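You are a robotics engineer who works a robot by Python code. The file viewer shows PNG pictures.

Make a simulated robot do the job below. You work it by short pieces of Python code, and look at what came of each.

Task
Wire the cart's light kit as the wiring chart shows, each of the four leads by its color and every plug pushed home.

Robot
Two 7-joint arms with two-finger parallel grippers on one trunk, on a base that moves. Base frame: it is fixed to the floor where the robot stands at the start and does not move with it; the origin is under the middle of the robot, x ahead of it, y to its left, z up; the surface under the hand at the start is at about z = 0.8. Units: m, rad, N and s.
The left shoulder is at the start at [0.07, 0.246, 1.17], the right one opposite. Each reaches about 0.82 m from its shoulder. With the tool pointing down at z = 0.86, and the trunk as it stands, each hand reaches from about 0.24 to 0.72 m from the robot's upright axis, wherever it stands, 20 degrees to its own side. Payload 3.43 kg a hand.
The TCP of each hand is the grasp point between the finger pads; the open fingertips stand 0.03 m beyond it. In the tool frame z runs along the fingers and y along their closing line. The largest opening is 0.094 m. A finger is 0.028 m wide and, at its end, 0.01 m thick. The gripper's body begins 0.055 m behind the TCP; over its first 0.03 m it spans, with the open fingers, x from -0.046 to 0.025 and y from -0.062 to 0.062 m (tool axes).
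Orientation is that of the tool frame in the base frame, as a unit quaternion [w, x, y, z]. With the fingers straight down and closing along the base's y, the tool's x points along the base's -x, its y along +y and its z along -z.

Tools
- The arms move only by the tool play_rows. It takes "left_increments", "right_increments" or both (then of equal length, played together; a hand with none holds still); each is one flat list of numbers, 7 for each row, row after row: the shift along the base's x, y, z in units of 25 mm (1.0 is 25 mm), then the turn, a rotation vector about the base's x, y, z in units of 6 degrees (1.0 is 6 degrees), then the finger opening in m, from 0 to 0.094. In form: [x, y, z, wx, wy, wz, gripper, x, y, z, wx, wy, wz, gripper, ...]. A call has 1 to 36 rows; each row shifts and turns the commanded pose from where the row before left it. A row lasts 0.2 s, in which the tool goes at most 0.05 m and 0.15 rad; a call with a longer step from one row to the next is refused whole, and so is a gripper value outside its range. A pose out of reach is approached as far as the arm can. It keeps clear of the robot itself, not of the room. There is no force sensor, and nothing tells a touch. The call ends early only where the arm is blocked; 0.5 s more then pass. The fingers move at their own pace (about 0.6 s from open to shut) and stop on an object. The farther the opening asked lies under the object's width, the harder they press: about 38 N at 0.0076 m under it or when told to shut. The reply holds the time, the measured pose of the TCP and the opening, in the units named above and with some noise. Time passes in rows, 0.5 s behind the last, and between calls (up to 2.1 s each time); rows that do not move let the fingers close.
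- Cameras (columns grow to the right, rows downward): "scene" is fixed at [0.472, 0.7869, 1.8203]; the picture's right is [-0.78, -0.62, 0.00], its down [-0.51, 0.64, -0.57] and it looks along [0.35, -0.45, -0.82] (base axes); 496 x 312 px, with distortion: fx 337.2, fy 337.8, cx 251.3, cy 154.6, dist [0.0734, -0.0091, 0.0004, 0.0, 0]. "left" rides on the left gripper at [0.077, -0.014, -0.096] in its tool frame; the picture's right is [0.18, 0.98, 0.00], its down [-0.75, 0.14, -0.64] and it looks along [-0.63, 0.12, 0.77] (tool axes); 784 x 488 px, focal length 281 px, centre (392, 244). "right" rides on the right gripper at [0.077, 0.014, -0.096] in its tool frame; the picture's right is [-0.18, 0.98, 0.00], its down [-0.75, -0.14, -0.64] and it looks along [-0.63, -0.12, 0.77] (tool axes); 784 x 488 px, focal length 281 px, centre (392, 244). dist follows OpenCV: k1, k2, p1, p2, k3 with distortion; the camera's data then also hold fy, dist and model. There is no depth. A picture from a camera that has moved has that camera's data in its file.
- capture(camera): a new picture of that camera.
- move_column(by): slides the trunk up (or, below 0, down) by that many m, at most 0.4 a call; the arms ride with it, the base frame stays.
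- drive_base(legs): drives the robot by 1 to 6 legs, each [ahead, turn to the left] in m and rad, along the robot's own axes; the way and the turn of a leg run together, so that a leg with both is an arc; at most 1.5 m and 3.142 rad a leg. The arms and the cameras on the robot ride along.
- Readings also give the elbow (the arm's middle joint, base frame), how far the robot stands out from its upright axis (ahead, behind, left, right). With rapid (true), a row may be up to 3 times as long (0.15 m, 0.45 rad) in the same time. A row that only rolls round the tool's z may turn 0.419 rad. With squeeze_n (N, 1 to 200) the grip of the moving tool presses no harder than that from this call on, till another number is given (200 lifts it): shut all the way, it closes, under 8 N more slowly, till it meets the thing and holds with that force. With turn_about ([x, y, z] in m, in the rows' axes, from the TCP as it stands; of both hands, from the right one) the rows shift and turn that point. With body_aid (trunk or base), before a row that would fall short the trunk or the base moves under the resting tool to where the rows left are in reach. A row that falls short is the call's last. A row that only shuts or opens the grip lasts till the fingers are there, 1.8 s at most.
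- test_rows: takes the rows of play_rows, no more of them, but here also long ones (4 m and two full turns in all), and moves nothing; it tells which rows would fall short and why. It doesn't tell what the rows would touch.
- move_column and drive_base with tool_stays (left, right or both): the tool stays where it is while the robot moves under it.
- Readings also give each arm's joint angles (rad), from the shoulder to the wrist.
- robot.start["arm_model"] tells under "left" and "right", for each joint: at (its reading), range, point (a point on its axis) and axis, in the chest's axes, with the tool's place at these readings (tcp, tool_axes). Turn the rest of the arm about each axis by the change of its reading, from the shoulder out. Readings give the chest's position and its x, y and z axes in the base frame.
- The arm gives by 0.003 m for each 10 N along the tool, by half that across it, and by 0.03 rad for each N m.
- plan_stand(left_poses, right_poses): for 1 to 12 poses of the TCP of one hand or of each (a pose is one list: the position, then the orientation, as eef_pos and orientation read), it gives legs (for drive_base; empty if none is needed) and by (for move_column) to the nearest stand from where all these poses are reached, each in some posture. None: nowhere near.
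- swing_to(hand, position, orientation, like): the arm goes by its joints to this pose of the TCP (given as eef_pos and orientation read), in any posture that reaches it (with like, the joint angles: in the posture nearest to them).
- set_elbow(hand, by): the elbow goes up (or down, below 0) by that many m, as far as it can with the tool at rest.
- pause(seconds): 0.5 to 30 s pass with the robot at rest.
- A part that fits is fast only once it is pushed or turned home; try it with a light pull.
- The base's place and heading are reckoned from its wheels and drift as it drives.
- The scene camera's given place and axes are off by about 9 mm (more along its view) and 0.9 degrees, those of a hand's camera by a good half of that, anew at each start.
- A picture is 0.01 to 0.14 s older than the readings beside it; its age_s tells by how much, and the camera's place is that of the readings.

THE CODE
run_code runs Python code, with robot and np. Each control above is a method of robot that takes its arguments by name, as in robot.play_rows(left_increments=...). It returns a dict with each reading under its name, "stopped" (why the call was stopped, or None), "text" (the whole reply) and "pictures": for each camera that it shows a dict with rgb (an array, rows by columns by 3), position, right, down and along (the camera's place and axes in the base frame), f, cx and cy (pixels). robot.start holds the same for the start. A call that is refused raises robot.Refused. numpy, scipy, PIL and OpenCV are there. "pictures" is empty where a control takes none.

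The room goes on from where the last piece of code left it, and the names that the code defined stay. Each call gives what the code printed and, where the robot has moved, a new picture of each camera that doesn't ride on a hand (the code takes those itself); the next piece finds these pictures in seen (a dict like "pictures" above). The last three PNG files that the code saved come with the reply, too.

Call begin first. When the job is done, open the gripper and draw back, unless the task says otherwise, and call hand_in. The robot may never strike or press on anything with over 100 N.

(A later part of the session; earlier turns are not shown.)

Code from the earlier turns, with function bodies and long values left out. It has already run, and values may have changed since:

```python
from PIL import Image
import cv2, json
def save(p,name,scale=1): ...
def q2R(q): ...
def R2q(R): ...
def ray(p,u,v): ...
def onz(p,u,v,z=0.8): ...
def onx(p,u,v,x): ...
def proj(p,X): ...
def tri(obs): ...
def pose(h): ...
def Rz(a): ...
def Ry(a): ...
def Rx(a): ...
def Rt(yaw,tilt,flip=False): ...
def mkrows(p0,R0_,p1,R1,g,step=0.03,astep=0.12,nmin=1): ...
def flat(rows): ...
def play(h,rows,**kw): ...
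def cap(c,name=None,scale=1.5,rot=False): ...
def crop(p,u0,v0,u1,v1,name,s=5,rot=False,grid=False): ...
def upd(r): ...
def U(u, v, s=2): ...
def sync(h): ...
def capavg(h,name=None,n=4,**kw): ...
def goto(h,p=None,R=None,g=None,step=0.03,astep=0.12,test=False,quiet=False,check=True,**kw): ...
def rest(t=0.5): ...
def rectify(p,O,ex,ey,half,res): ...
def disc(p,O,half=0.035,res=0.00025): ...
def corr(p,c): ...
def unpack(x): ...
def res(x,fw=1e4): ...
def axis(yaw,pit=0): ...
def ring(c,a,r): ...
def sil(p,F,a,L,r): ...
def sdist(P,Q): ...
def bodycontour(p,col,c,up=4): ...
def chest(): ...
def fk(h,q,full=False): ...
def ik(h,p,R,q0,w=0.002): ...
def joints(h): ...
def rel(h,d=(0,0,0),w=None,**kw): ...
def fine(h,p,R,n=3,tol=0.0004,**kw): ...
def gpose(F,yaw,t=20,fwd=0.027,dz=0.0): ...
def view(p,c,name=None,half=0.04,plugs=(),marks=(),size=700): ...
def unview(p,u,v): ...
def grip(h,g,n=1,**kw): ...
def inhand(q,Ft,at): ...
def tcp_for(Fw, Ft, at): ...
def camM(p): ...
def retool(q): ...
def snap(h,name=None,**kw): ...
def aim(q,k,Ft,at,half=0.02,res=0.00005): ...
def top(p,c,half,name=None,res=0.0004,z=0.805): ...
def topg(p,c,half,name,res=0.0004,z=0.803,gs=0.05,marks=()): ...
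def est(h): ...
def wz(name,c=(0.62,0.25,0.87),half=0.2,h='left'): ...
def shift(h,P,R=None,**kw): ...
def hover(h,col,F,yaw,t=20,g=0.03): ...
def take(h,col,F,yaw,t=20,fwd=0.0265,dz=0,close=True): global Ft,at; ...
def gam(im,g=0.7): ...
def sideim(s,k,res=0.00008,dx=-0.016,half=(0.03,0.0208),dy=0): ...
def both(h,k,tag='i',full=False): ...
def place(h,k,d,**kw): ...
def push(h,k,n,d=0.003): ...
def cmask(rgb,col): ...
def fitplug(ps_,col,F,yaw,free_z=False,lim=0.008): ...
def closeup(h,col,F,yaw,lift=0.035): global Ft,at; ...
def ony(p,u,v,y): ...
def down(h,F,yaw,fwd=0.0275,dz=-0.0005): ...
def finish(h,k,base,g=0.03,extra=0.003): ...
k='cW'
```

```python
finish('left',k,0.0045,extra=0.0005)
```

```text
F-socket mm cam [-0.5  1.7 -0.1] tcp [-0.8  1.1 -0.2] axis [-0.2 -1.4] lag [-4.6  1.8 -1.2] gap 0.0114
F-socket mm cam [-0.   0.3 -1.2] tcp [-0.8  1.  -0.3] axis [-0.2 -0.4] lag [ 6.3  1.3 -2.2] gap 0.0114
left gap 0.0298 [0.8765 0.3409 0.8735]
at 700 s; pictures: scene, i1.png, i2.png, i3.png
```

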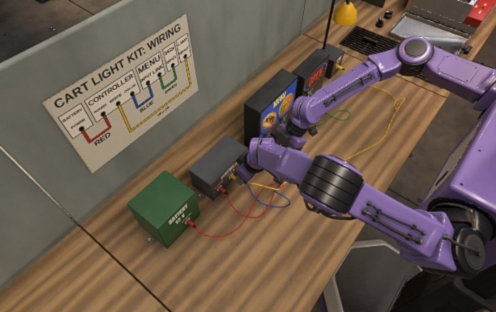

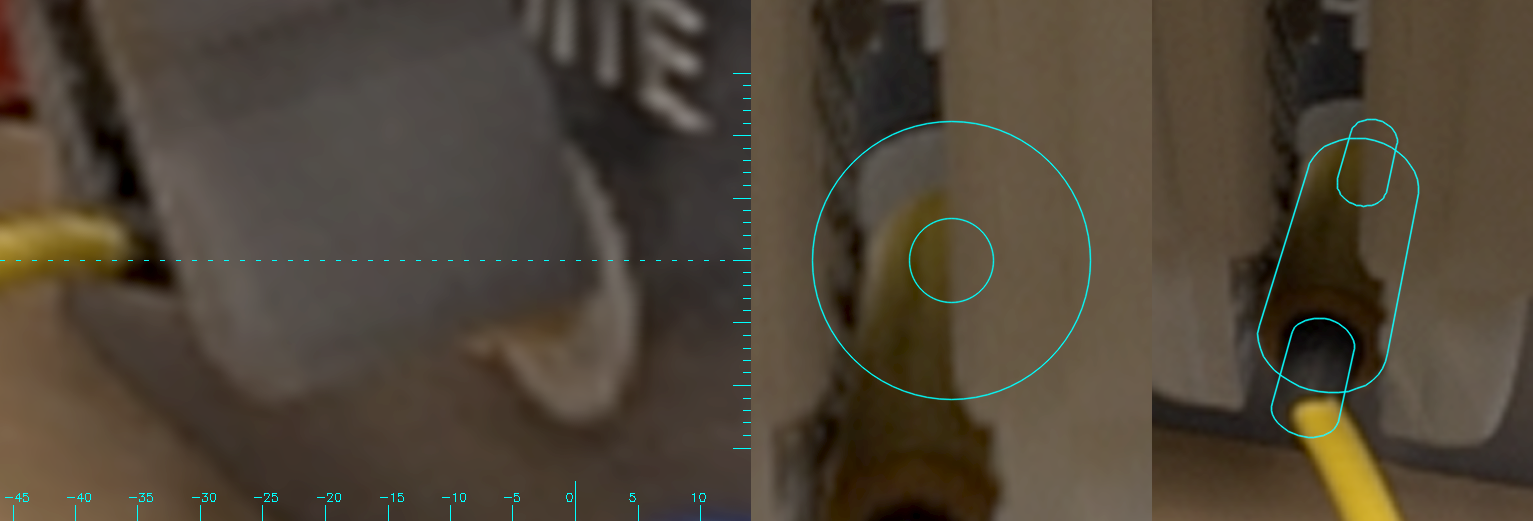

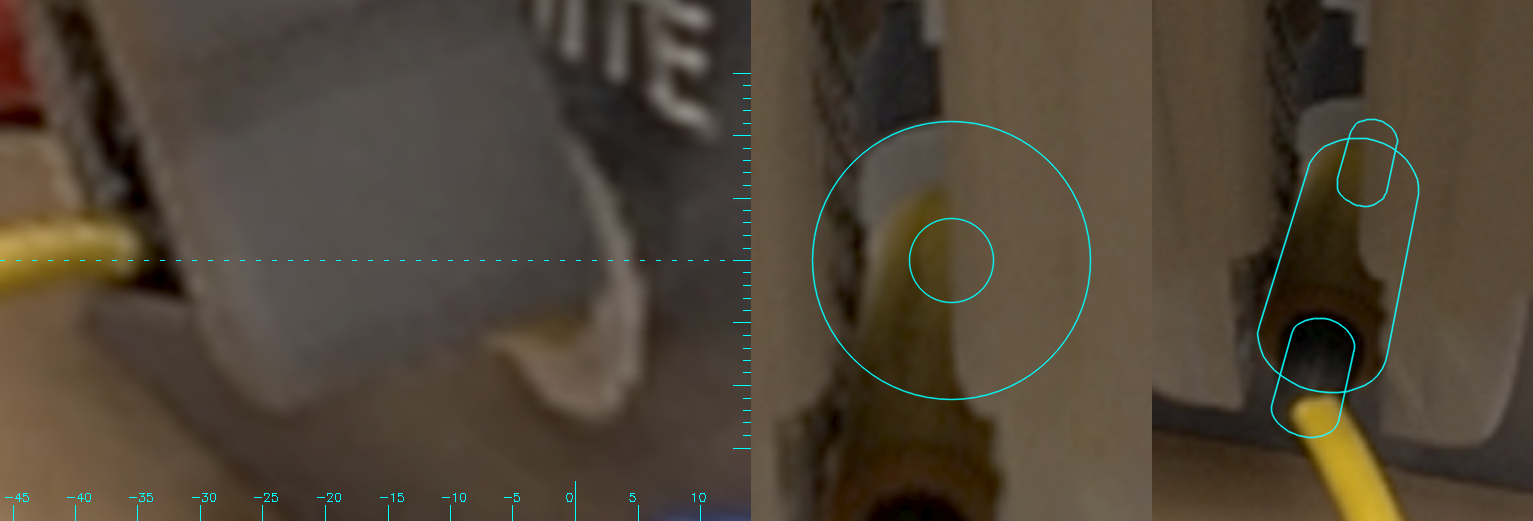

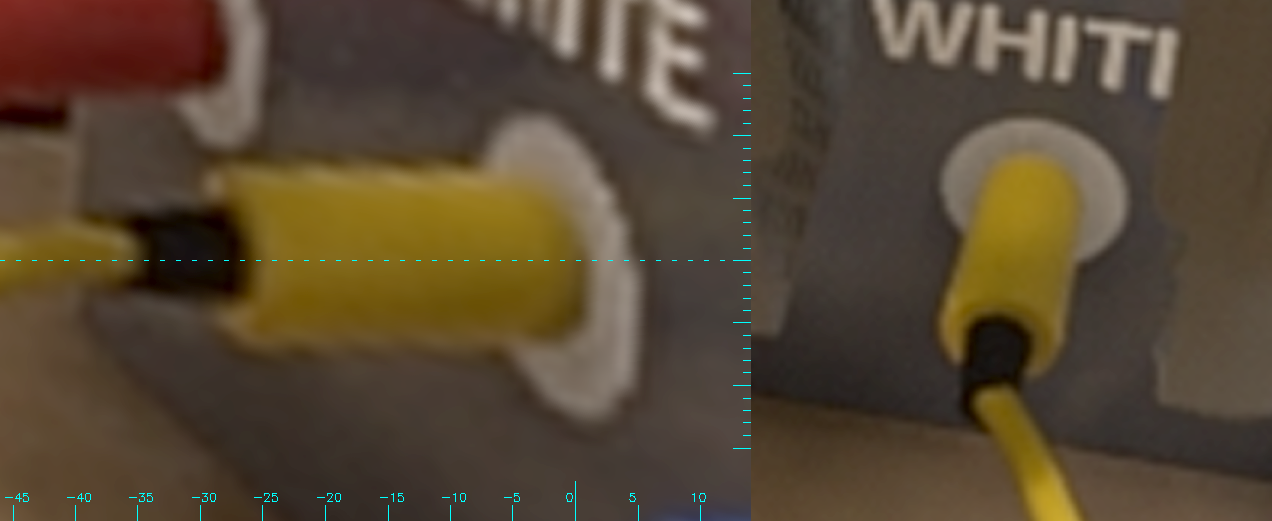

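```python
goto('left',[0.76,0.42,0.99],Rt(0,15))
goto('left',[0.66,0.50,1.02],Rt(0,10))
ims={}
s=snap('right','side_a')
r=sideim(s,'cW'); print(type(r), getattr(r,'shape',None))
for kk in ('cP','cW','cC'): ims[kk]=sideim(s,kk)
for kk,y in (('mI',-0.004),('mL',-0.103)):
    shift('right',np.array([0.803,y,0.90]),Rt(76,32))
    s=snap('right','side_b'); ims[kk]=sideim(s,kk)
cap('scene','sc',scale=3)
```

```text
left at [0.7678 0.4207 0.988 ] err [ 7.8  0.7 -2. ] ang [-0.2  -0.29 -0.26] gap 0.0298
left at [0.6658 0.5008 1.0195] err [ 5.8  0.8 -0.5] ang [ 0.14 -0.1  -0.33] gap 0.0298
<class 'numpy.ndarray'> (521, 751, 3)
right at [ 0.8052 -0.0052  0.9024] err [ 3.7 -4.6 11.4] ang [ 0.13  0.07 -0.15] gap 0.0934
right at [ 0.8023 -0.1045  0.8988] err [ 2.3 -5.6  9.5] ang [-0.06  0.07  0.08] gap 0.0934
at 706 s; pictures: scene, side_a.png, side_b.png, sc.png
```

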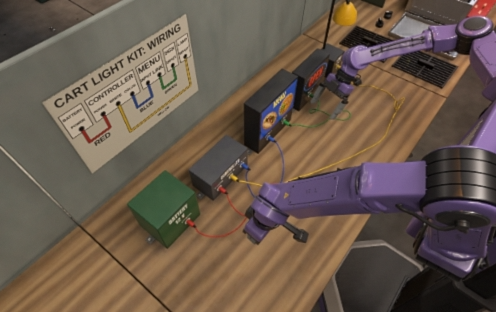

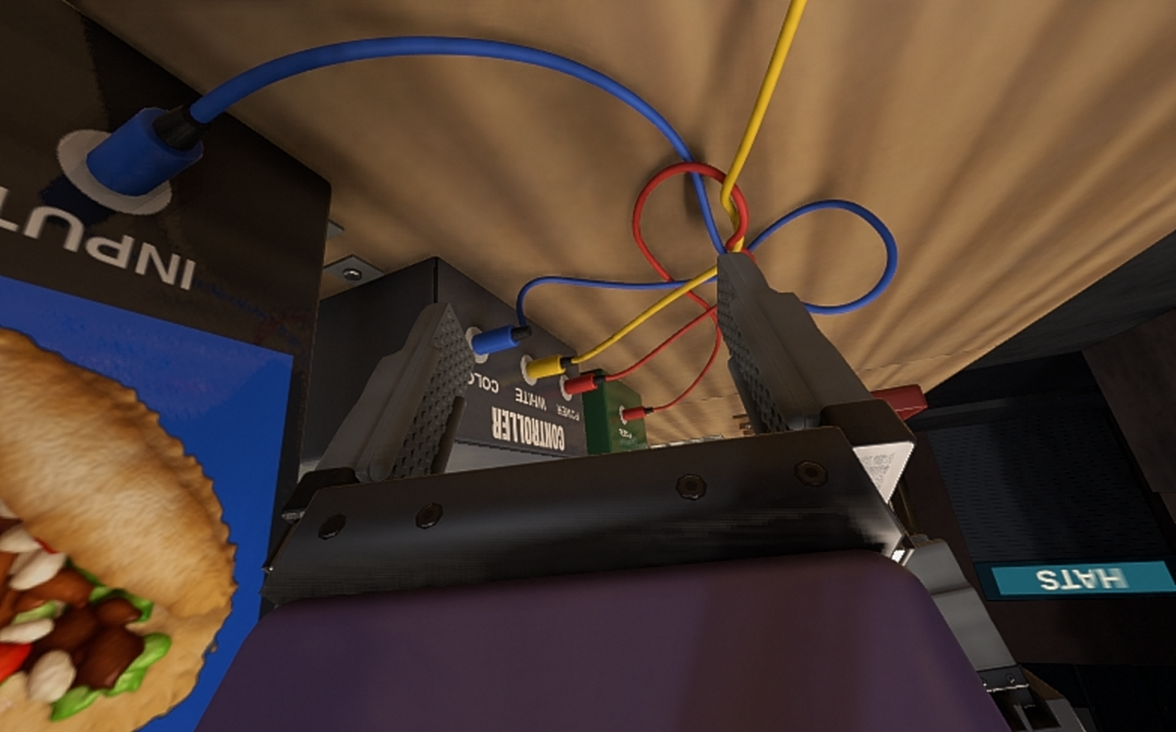

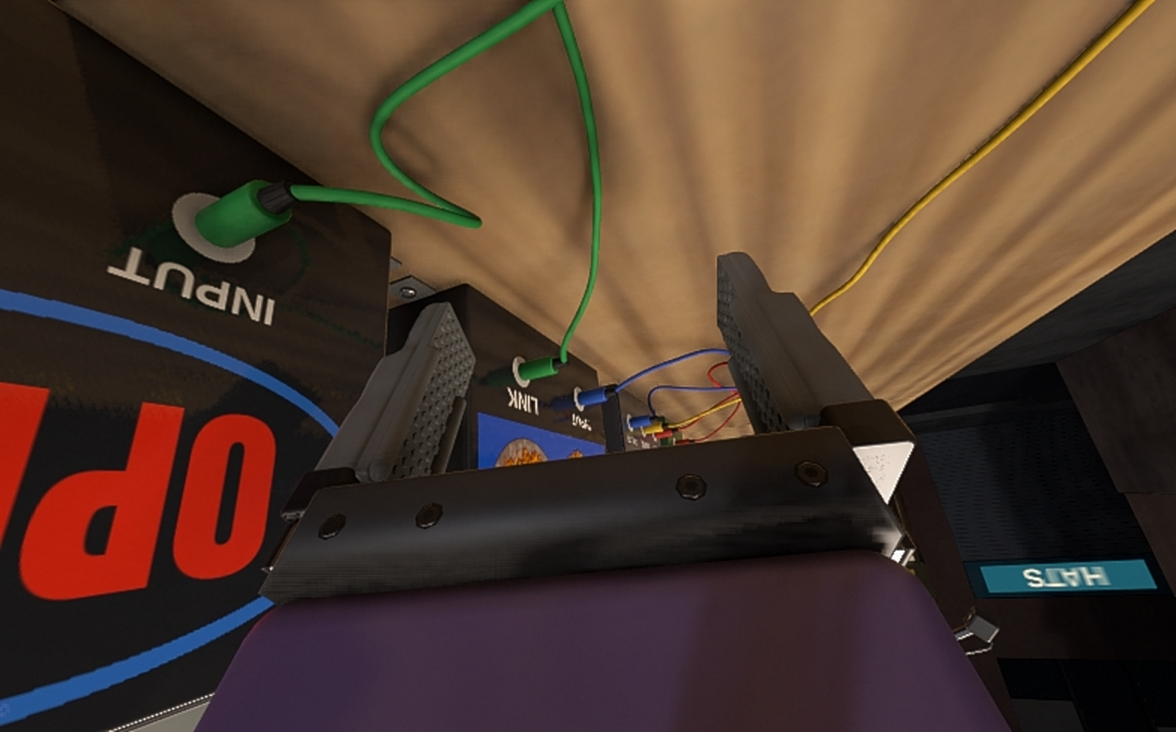

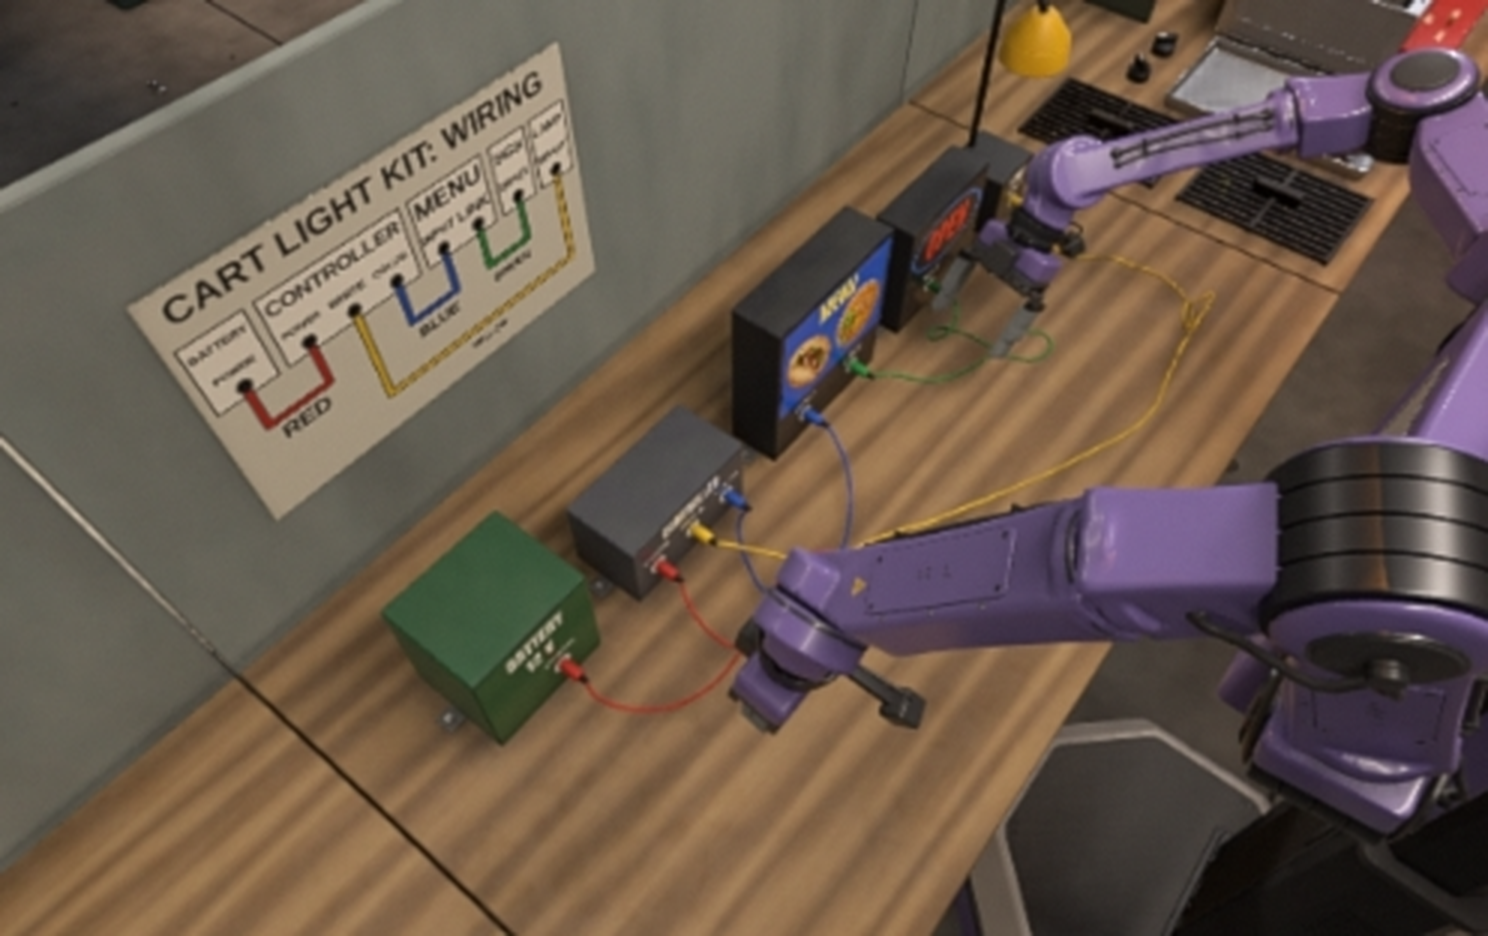

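```python
shift('right',np.array([0.775,-0.275,0.90]),Rt(70,32))
s=snap('right','side_b',rot=False); ims['sg']=sideim(s,'sg'); ims['lp']=sideim(s,'lp')
goto('left',[0.76,0.64,0.96],Rt(-70,28))
shift('left',np.array([0.80,0.68,0.90]),Rt(-76,32))
s2=snap('left','side_a',rot=False); ims['bat']=sideim(s2,'bat')
import cv2
from PIL import Image
order=['bat','cP','cW','cC','mI','mL','sg','lp']
tiles=[]
for kk in order:
    t=cv2.resize(np.ascontiguousarray(ims[kk]).astype(np.uint8),(500,347)); cv2.putText(t,kk,(10,30),0,1,(255,255,255),2); tiles.append(t)
tiles.append(np.zeros_like(tiles[0]))
Image.fromarray(np.vstack([np.hstack(tiles[i:i+3]) for i in (0,3,6)])).save('all8.png')
```

```text
right at [ 0.7749 -0.274   0.8989] err [ 1.4 -4.   8.1] ang [-0.06 -0.01  0.31] gap 0.0934
left at [0.7683 0.64   0.9584] err [ 8.3  0.  -1.6] ang [-0.21  0.21 -0.5 ] gap 0.0298
Traceback (most recent call last):
  File "code131", line 4, in <module>
    shift('left',np.array([0.80,0.68,0.90]),Rt(-76,32))
    ~~~~~^^^^^^^^^^^^^^^^^^^^^^^^^^^^^^^^^^^^^^^^^^^^^^
  File "code50", line 4, in shift
    return rel(h,np.array(P)-e,w,**kw)
  File "code24", line 3, in rel
    p0,Ra=CMD[h]; return goto(h,p0+np.array(d,float),Ra if w is None else w@Ra,**kw)
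                         ~~~~^^^^^^^^^^^^^^^^^^^^^^^^^^^^^^^^^^^^^^^^^^^^^^^^^^^^^^^
  File "code14", line 11, in goto
    if not ok: raise RuntimeError(t['text'])
               ^^^^^^^^^^^^^^^^^^^^^^^^^^^^^
RuntimeError: left hand would fall short: row 3 (row 3: the arm is stretched; short by 0.007 m and 0.017 rad; the last pose is in reach with the trunk moved by -0.05 m; with body_aid the robot looks for a place from which the rows are in reach)
at 711 s; pictures: scene, side_b.png
```

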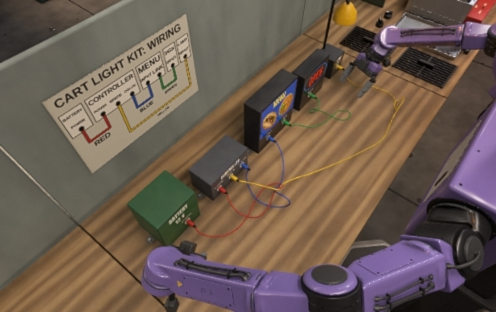

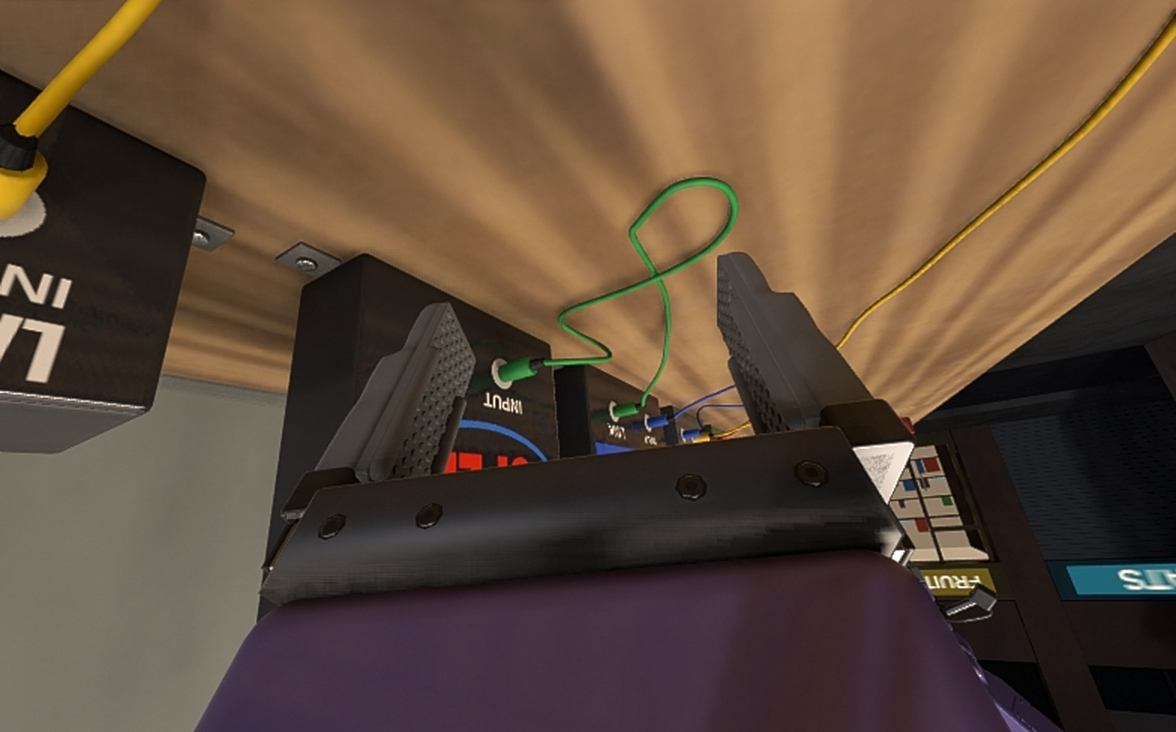

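```python
import cv2
from PIL import Image
goto('left',[0.785,0.63,0.905],Rt(-60,26),g=0.094)
s2=snap('left','side_a'); ims['bat']=sideim(s2,'bat')
goto('right',[0.74,-0.27,0.93],Rt(30,25))
goto('right',[0.77,-0.27,0.895],Rt(-55,28))
s=snap('right','side_b'); ims['lp']=sideim(s,'lp')
order=['bat','cP','cW','cC','mI','mL','sg','lp']
tiles=[]
for kk in order:
    t=cv2.resize(np.ascontiguousarray(ims[kk]).astype(np.uint8),(500,347)); cv2.putText(t,kk,(10,30),0,1,(255,255,255),2); tiles.append(t)
tiles.append(np.zeros_like(tiles[0]))
Image.fromarray(np.vstack([np.hstack(tiles[i:i+3]) for i in (0,3,6)])).save('all8.png')
```

```text
left at [0.7912 0.6324 0.9035] err [ 6.2  2.4 -1.5] ang [-0.2  -0.09 -0.3 ] gap 0.0937
right at [ 0.7428 -0.2719  0.9416] err [ 2.8 -1.9 11.6] ang [ 0.09  0.17 -0.07] gap 0.0934
right at [ 0.7719 -0.2728  0.9062] err [ 1.9 -2.8 11.2] ang [ 0.65 -0.   -0.09] gap 0.0934
at 716 s; pictures: scene, side_a.png, side_b.png, all8.png
```

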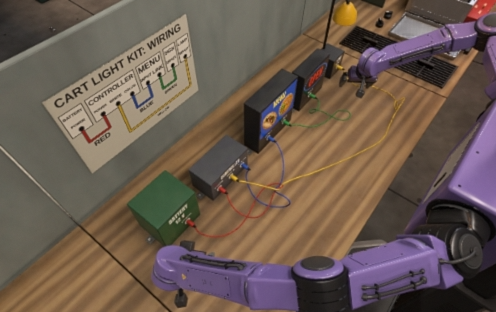

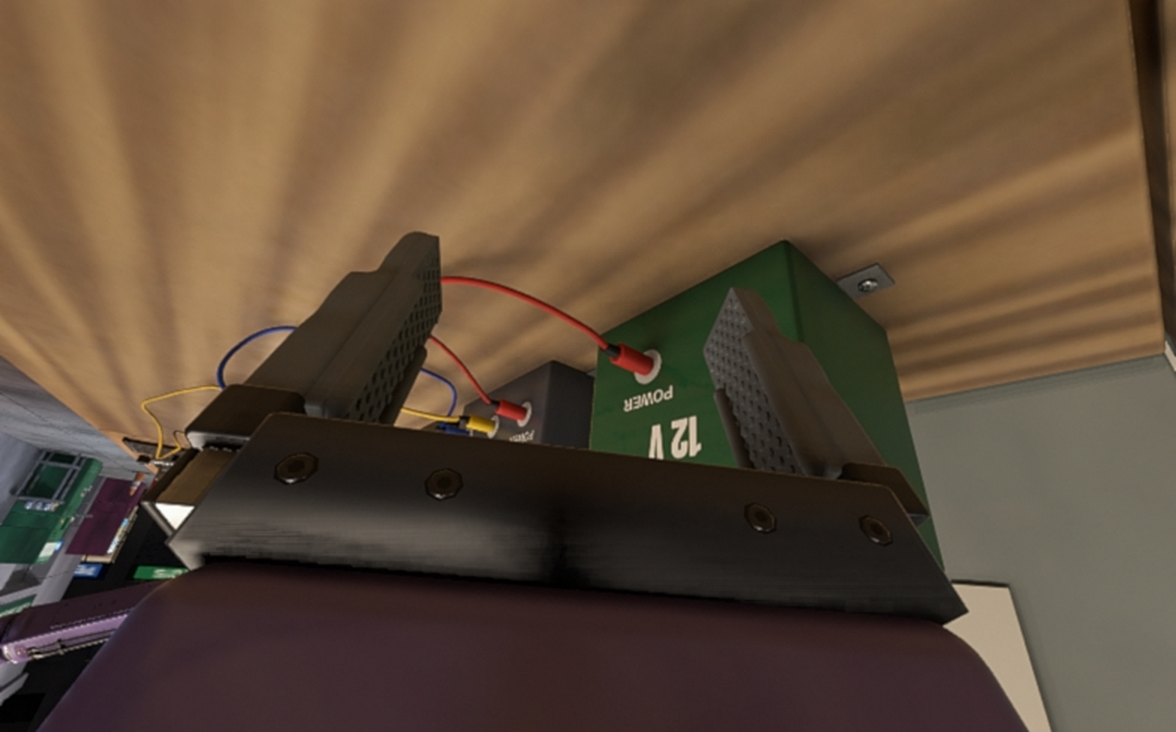

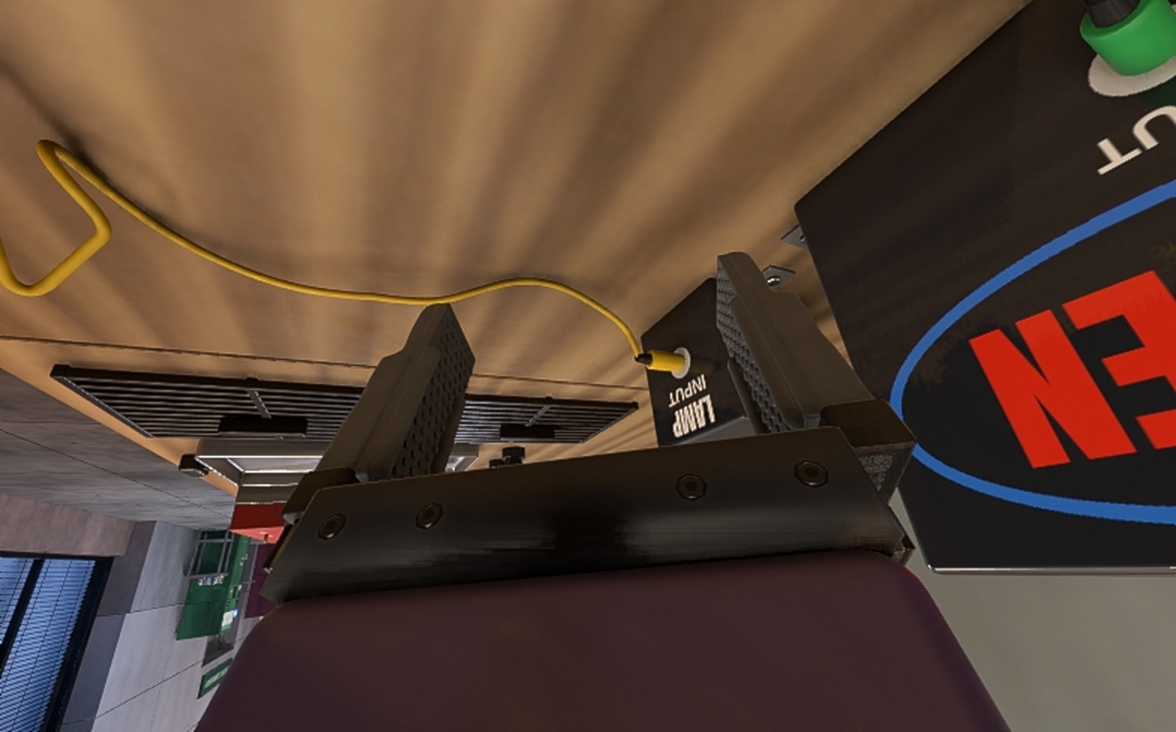

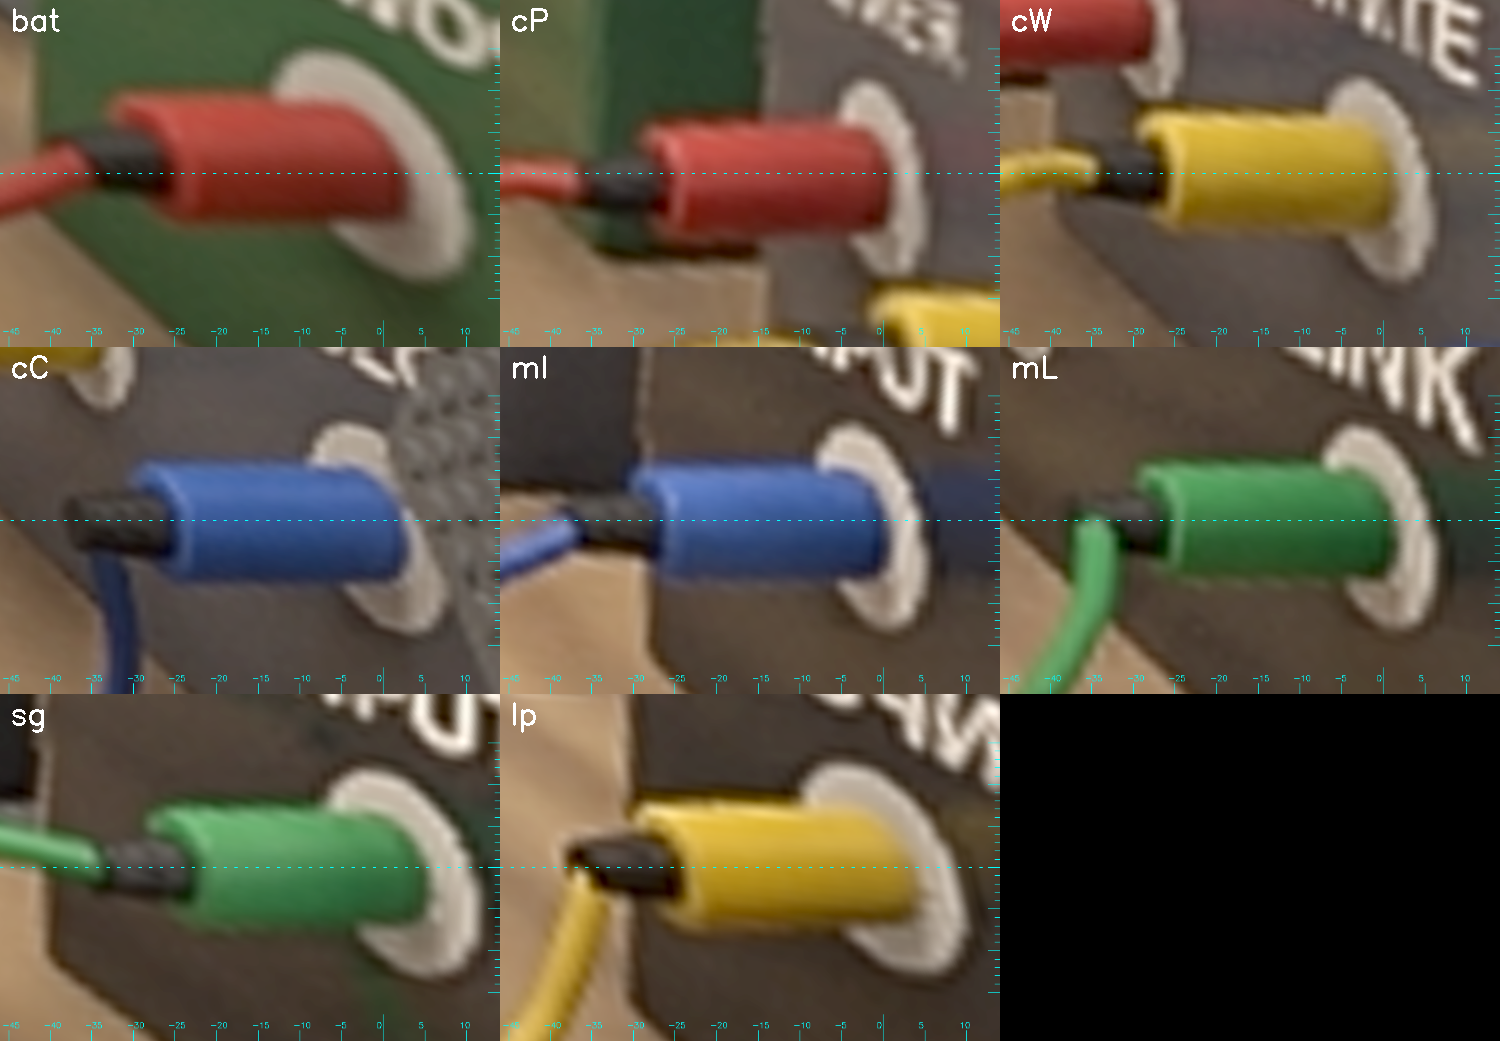

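```python
goto('right',[0.70,-0.27,1.0],Rt(-20,15),g=0.094)
goto('right',[0.60,-0.33,1.06],Rt(0,5),g=0.094)
goto('left',[0.70,0.64,1.0],Rt(-30,15),g=0.094)
goto('left',[0.55,0.66,1.05],Rt(0,5),g=0.094)
robot.pause(seconds=2)
cap('scene','sc',scale=3)
```

```text
right at [ 0.7029 -0.2733  1.0086] err [ 2.9 -3.3  8.6] ang [0.42 0.11 0.19] gap 0.0934
right at [ 0.5986 -0.3315  1.0699] err [-1.4 -1.5  9.9] ang [ 0.33 -0.16  0.36] gap 0.0934
left at [0.7063 0.6397 0.9991] err [ 6.3 -0.3 -0.9] ang [-0.01  0.02 -0.04] gap 0.0937
left at [0.558  0.6599 1.0481] err [ 8.  -0.1 -1.9] ang [ 0.01  0.07 -0.34] gap 0.0937
at 725 s; pictures: scene, sc.png
```

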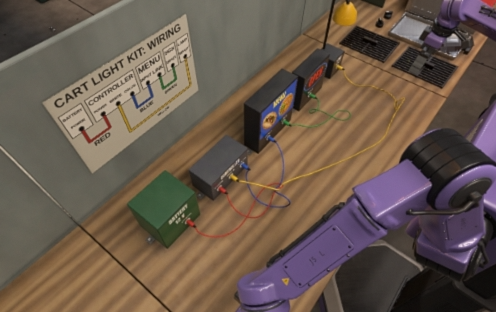

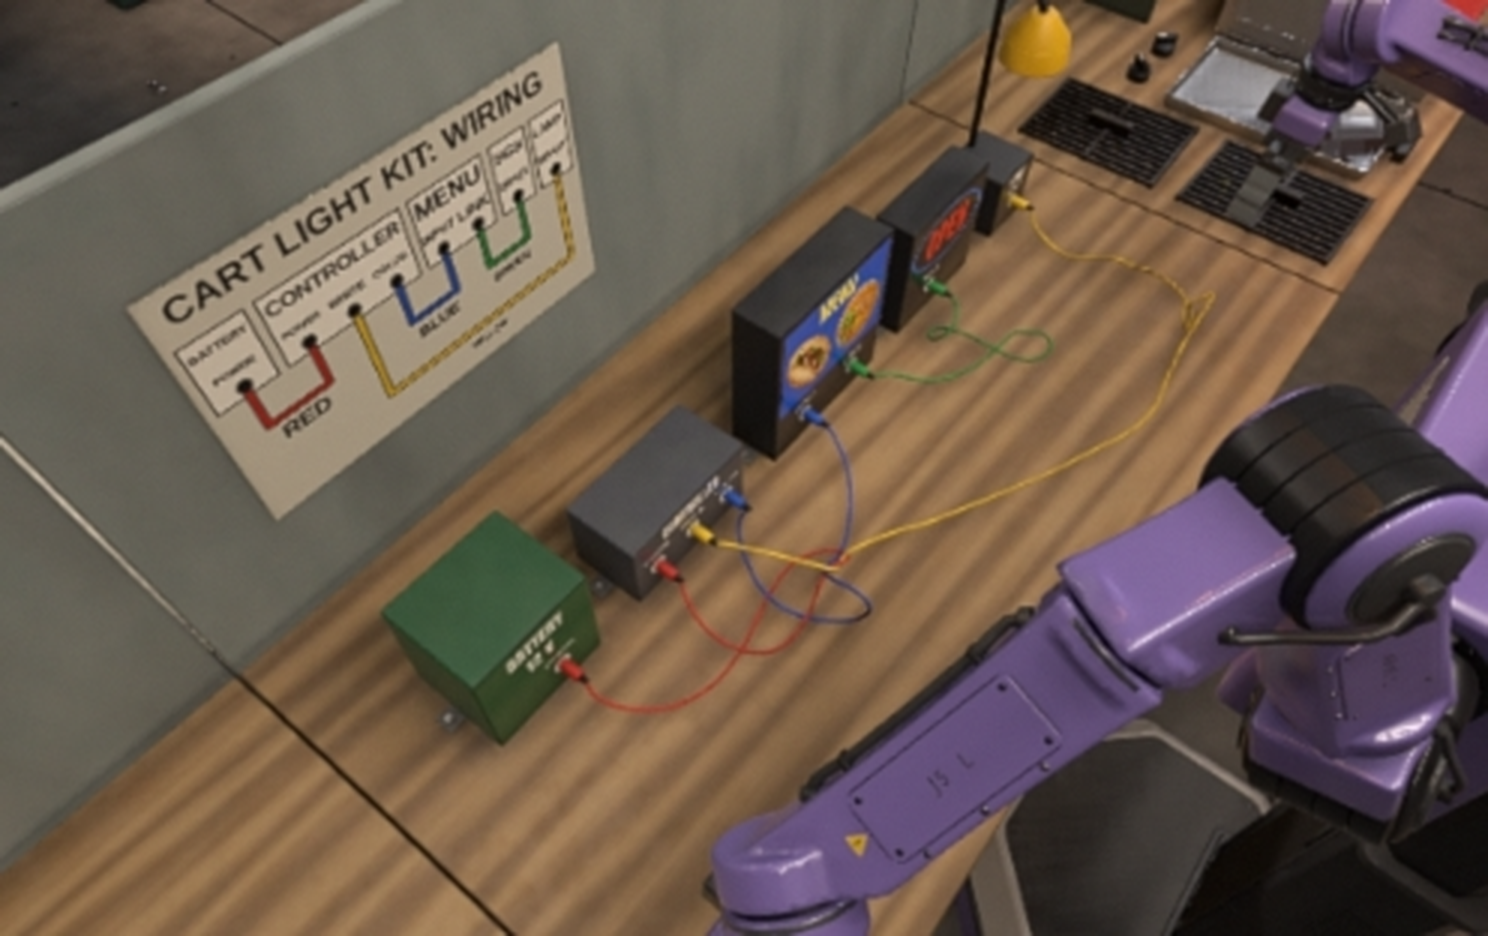

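Request:
hand_in()

```text
Handed in.
```

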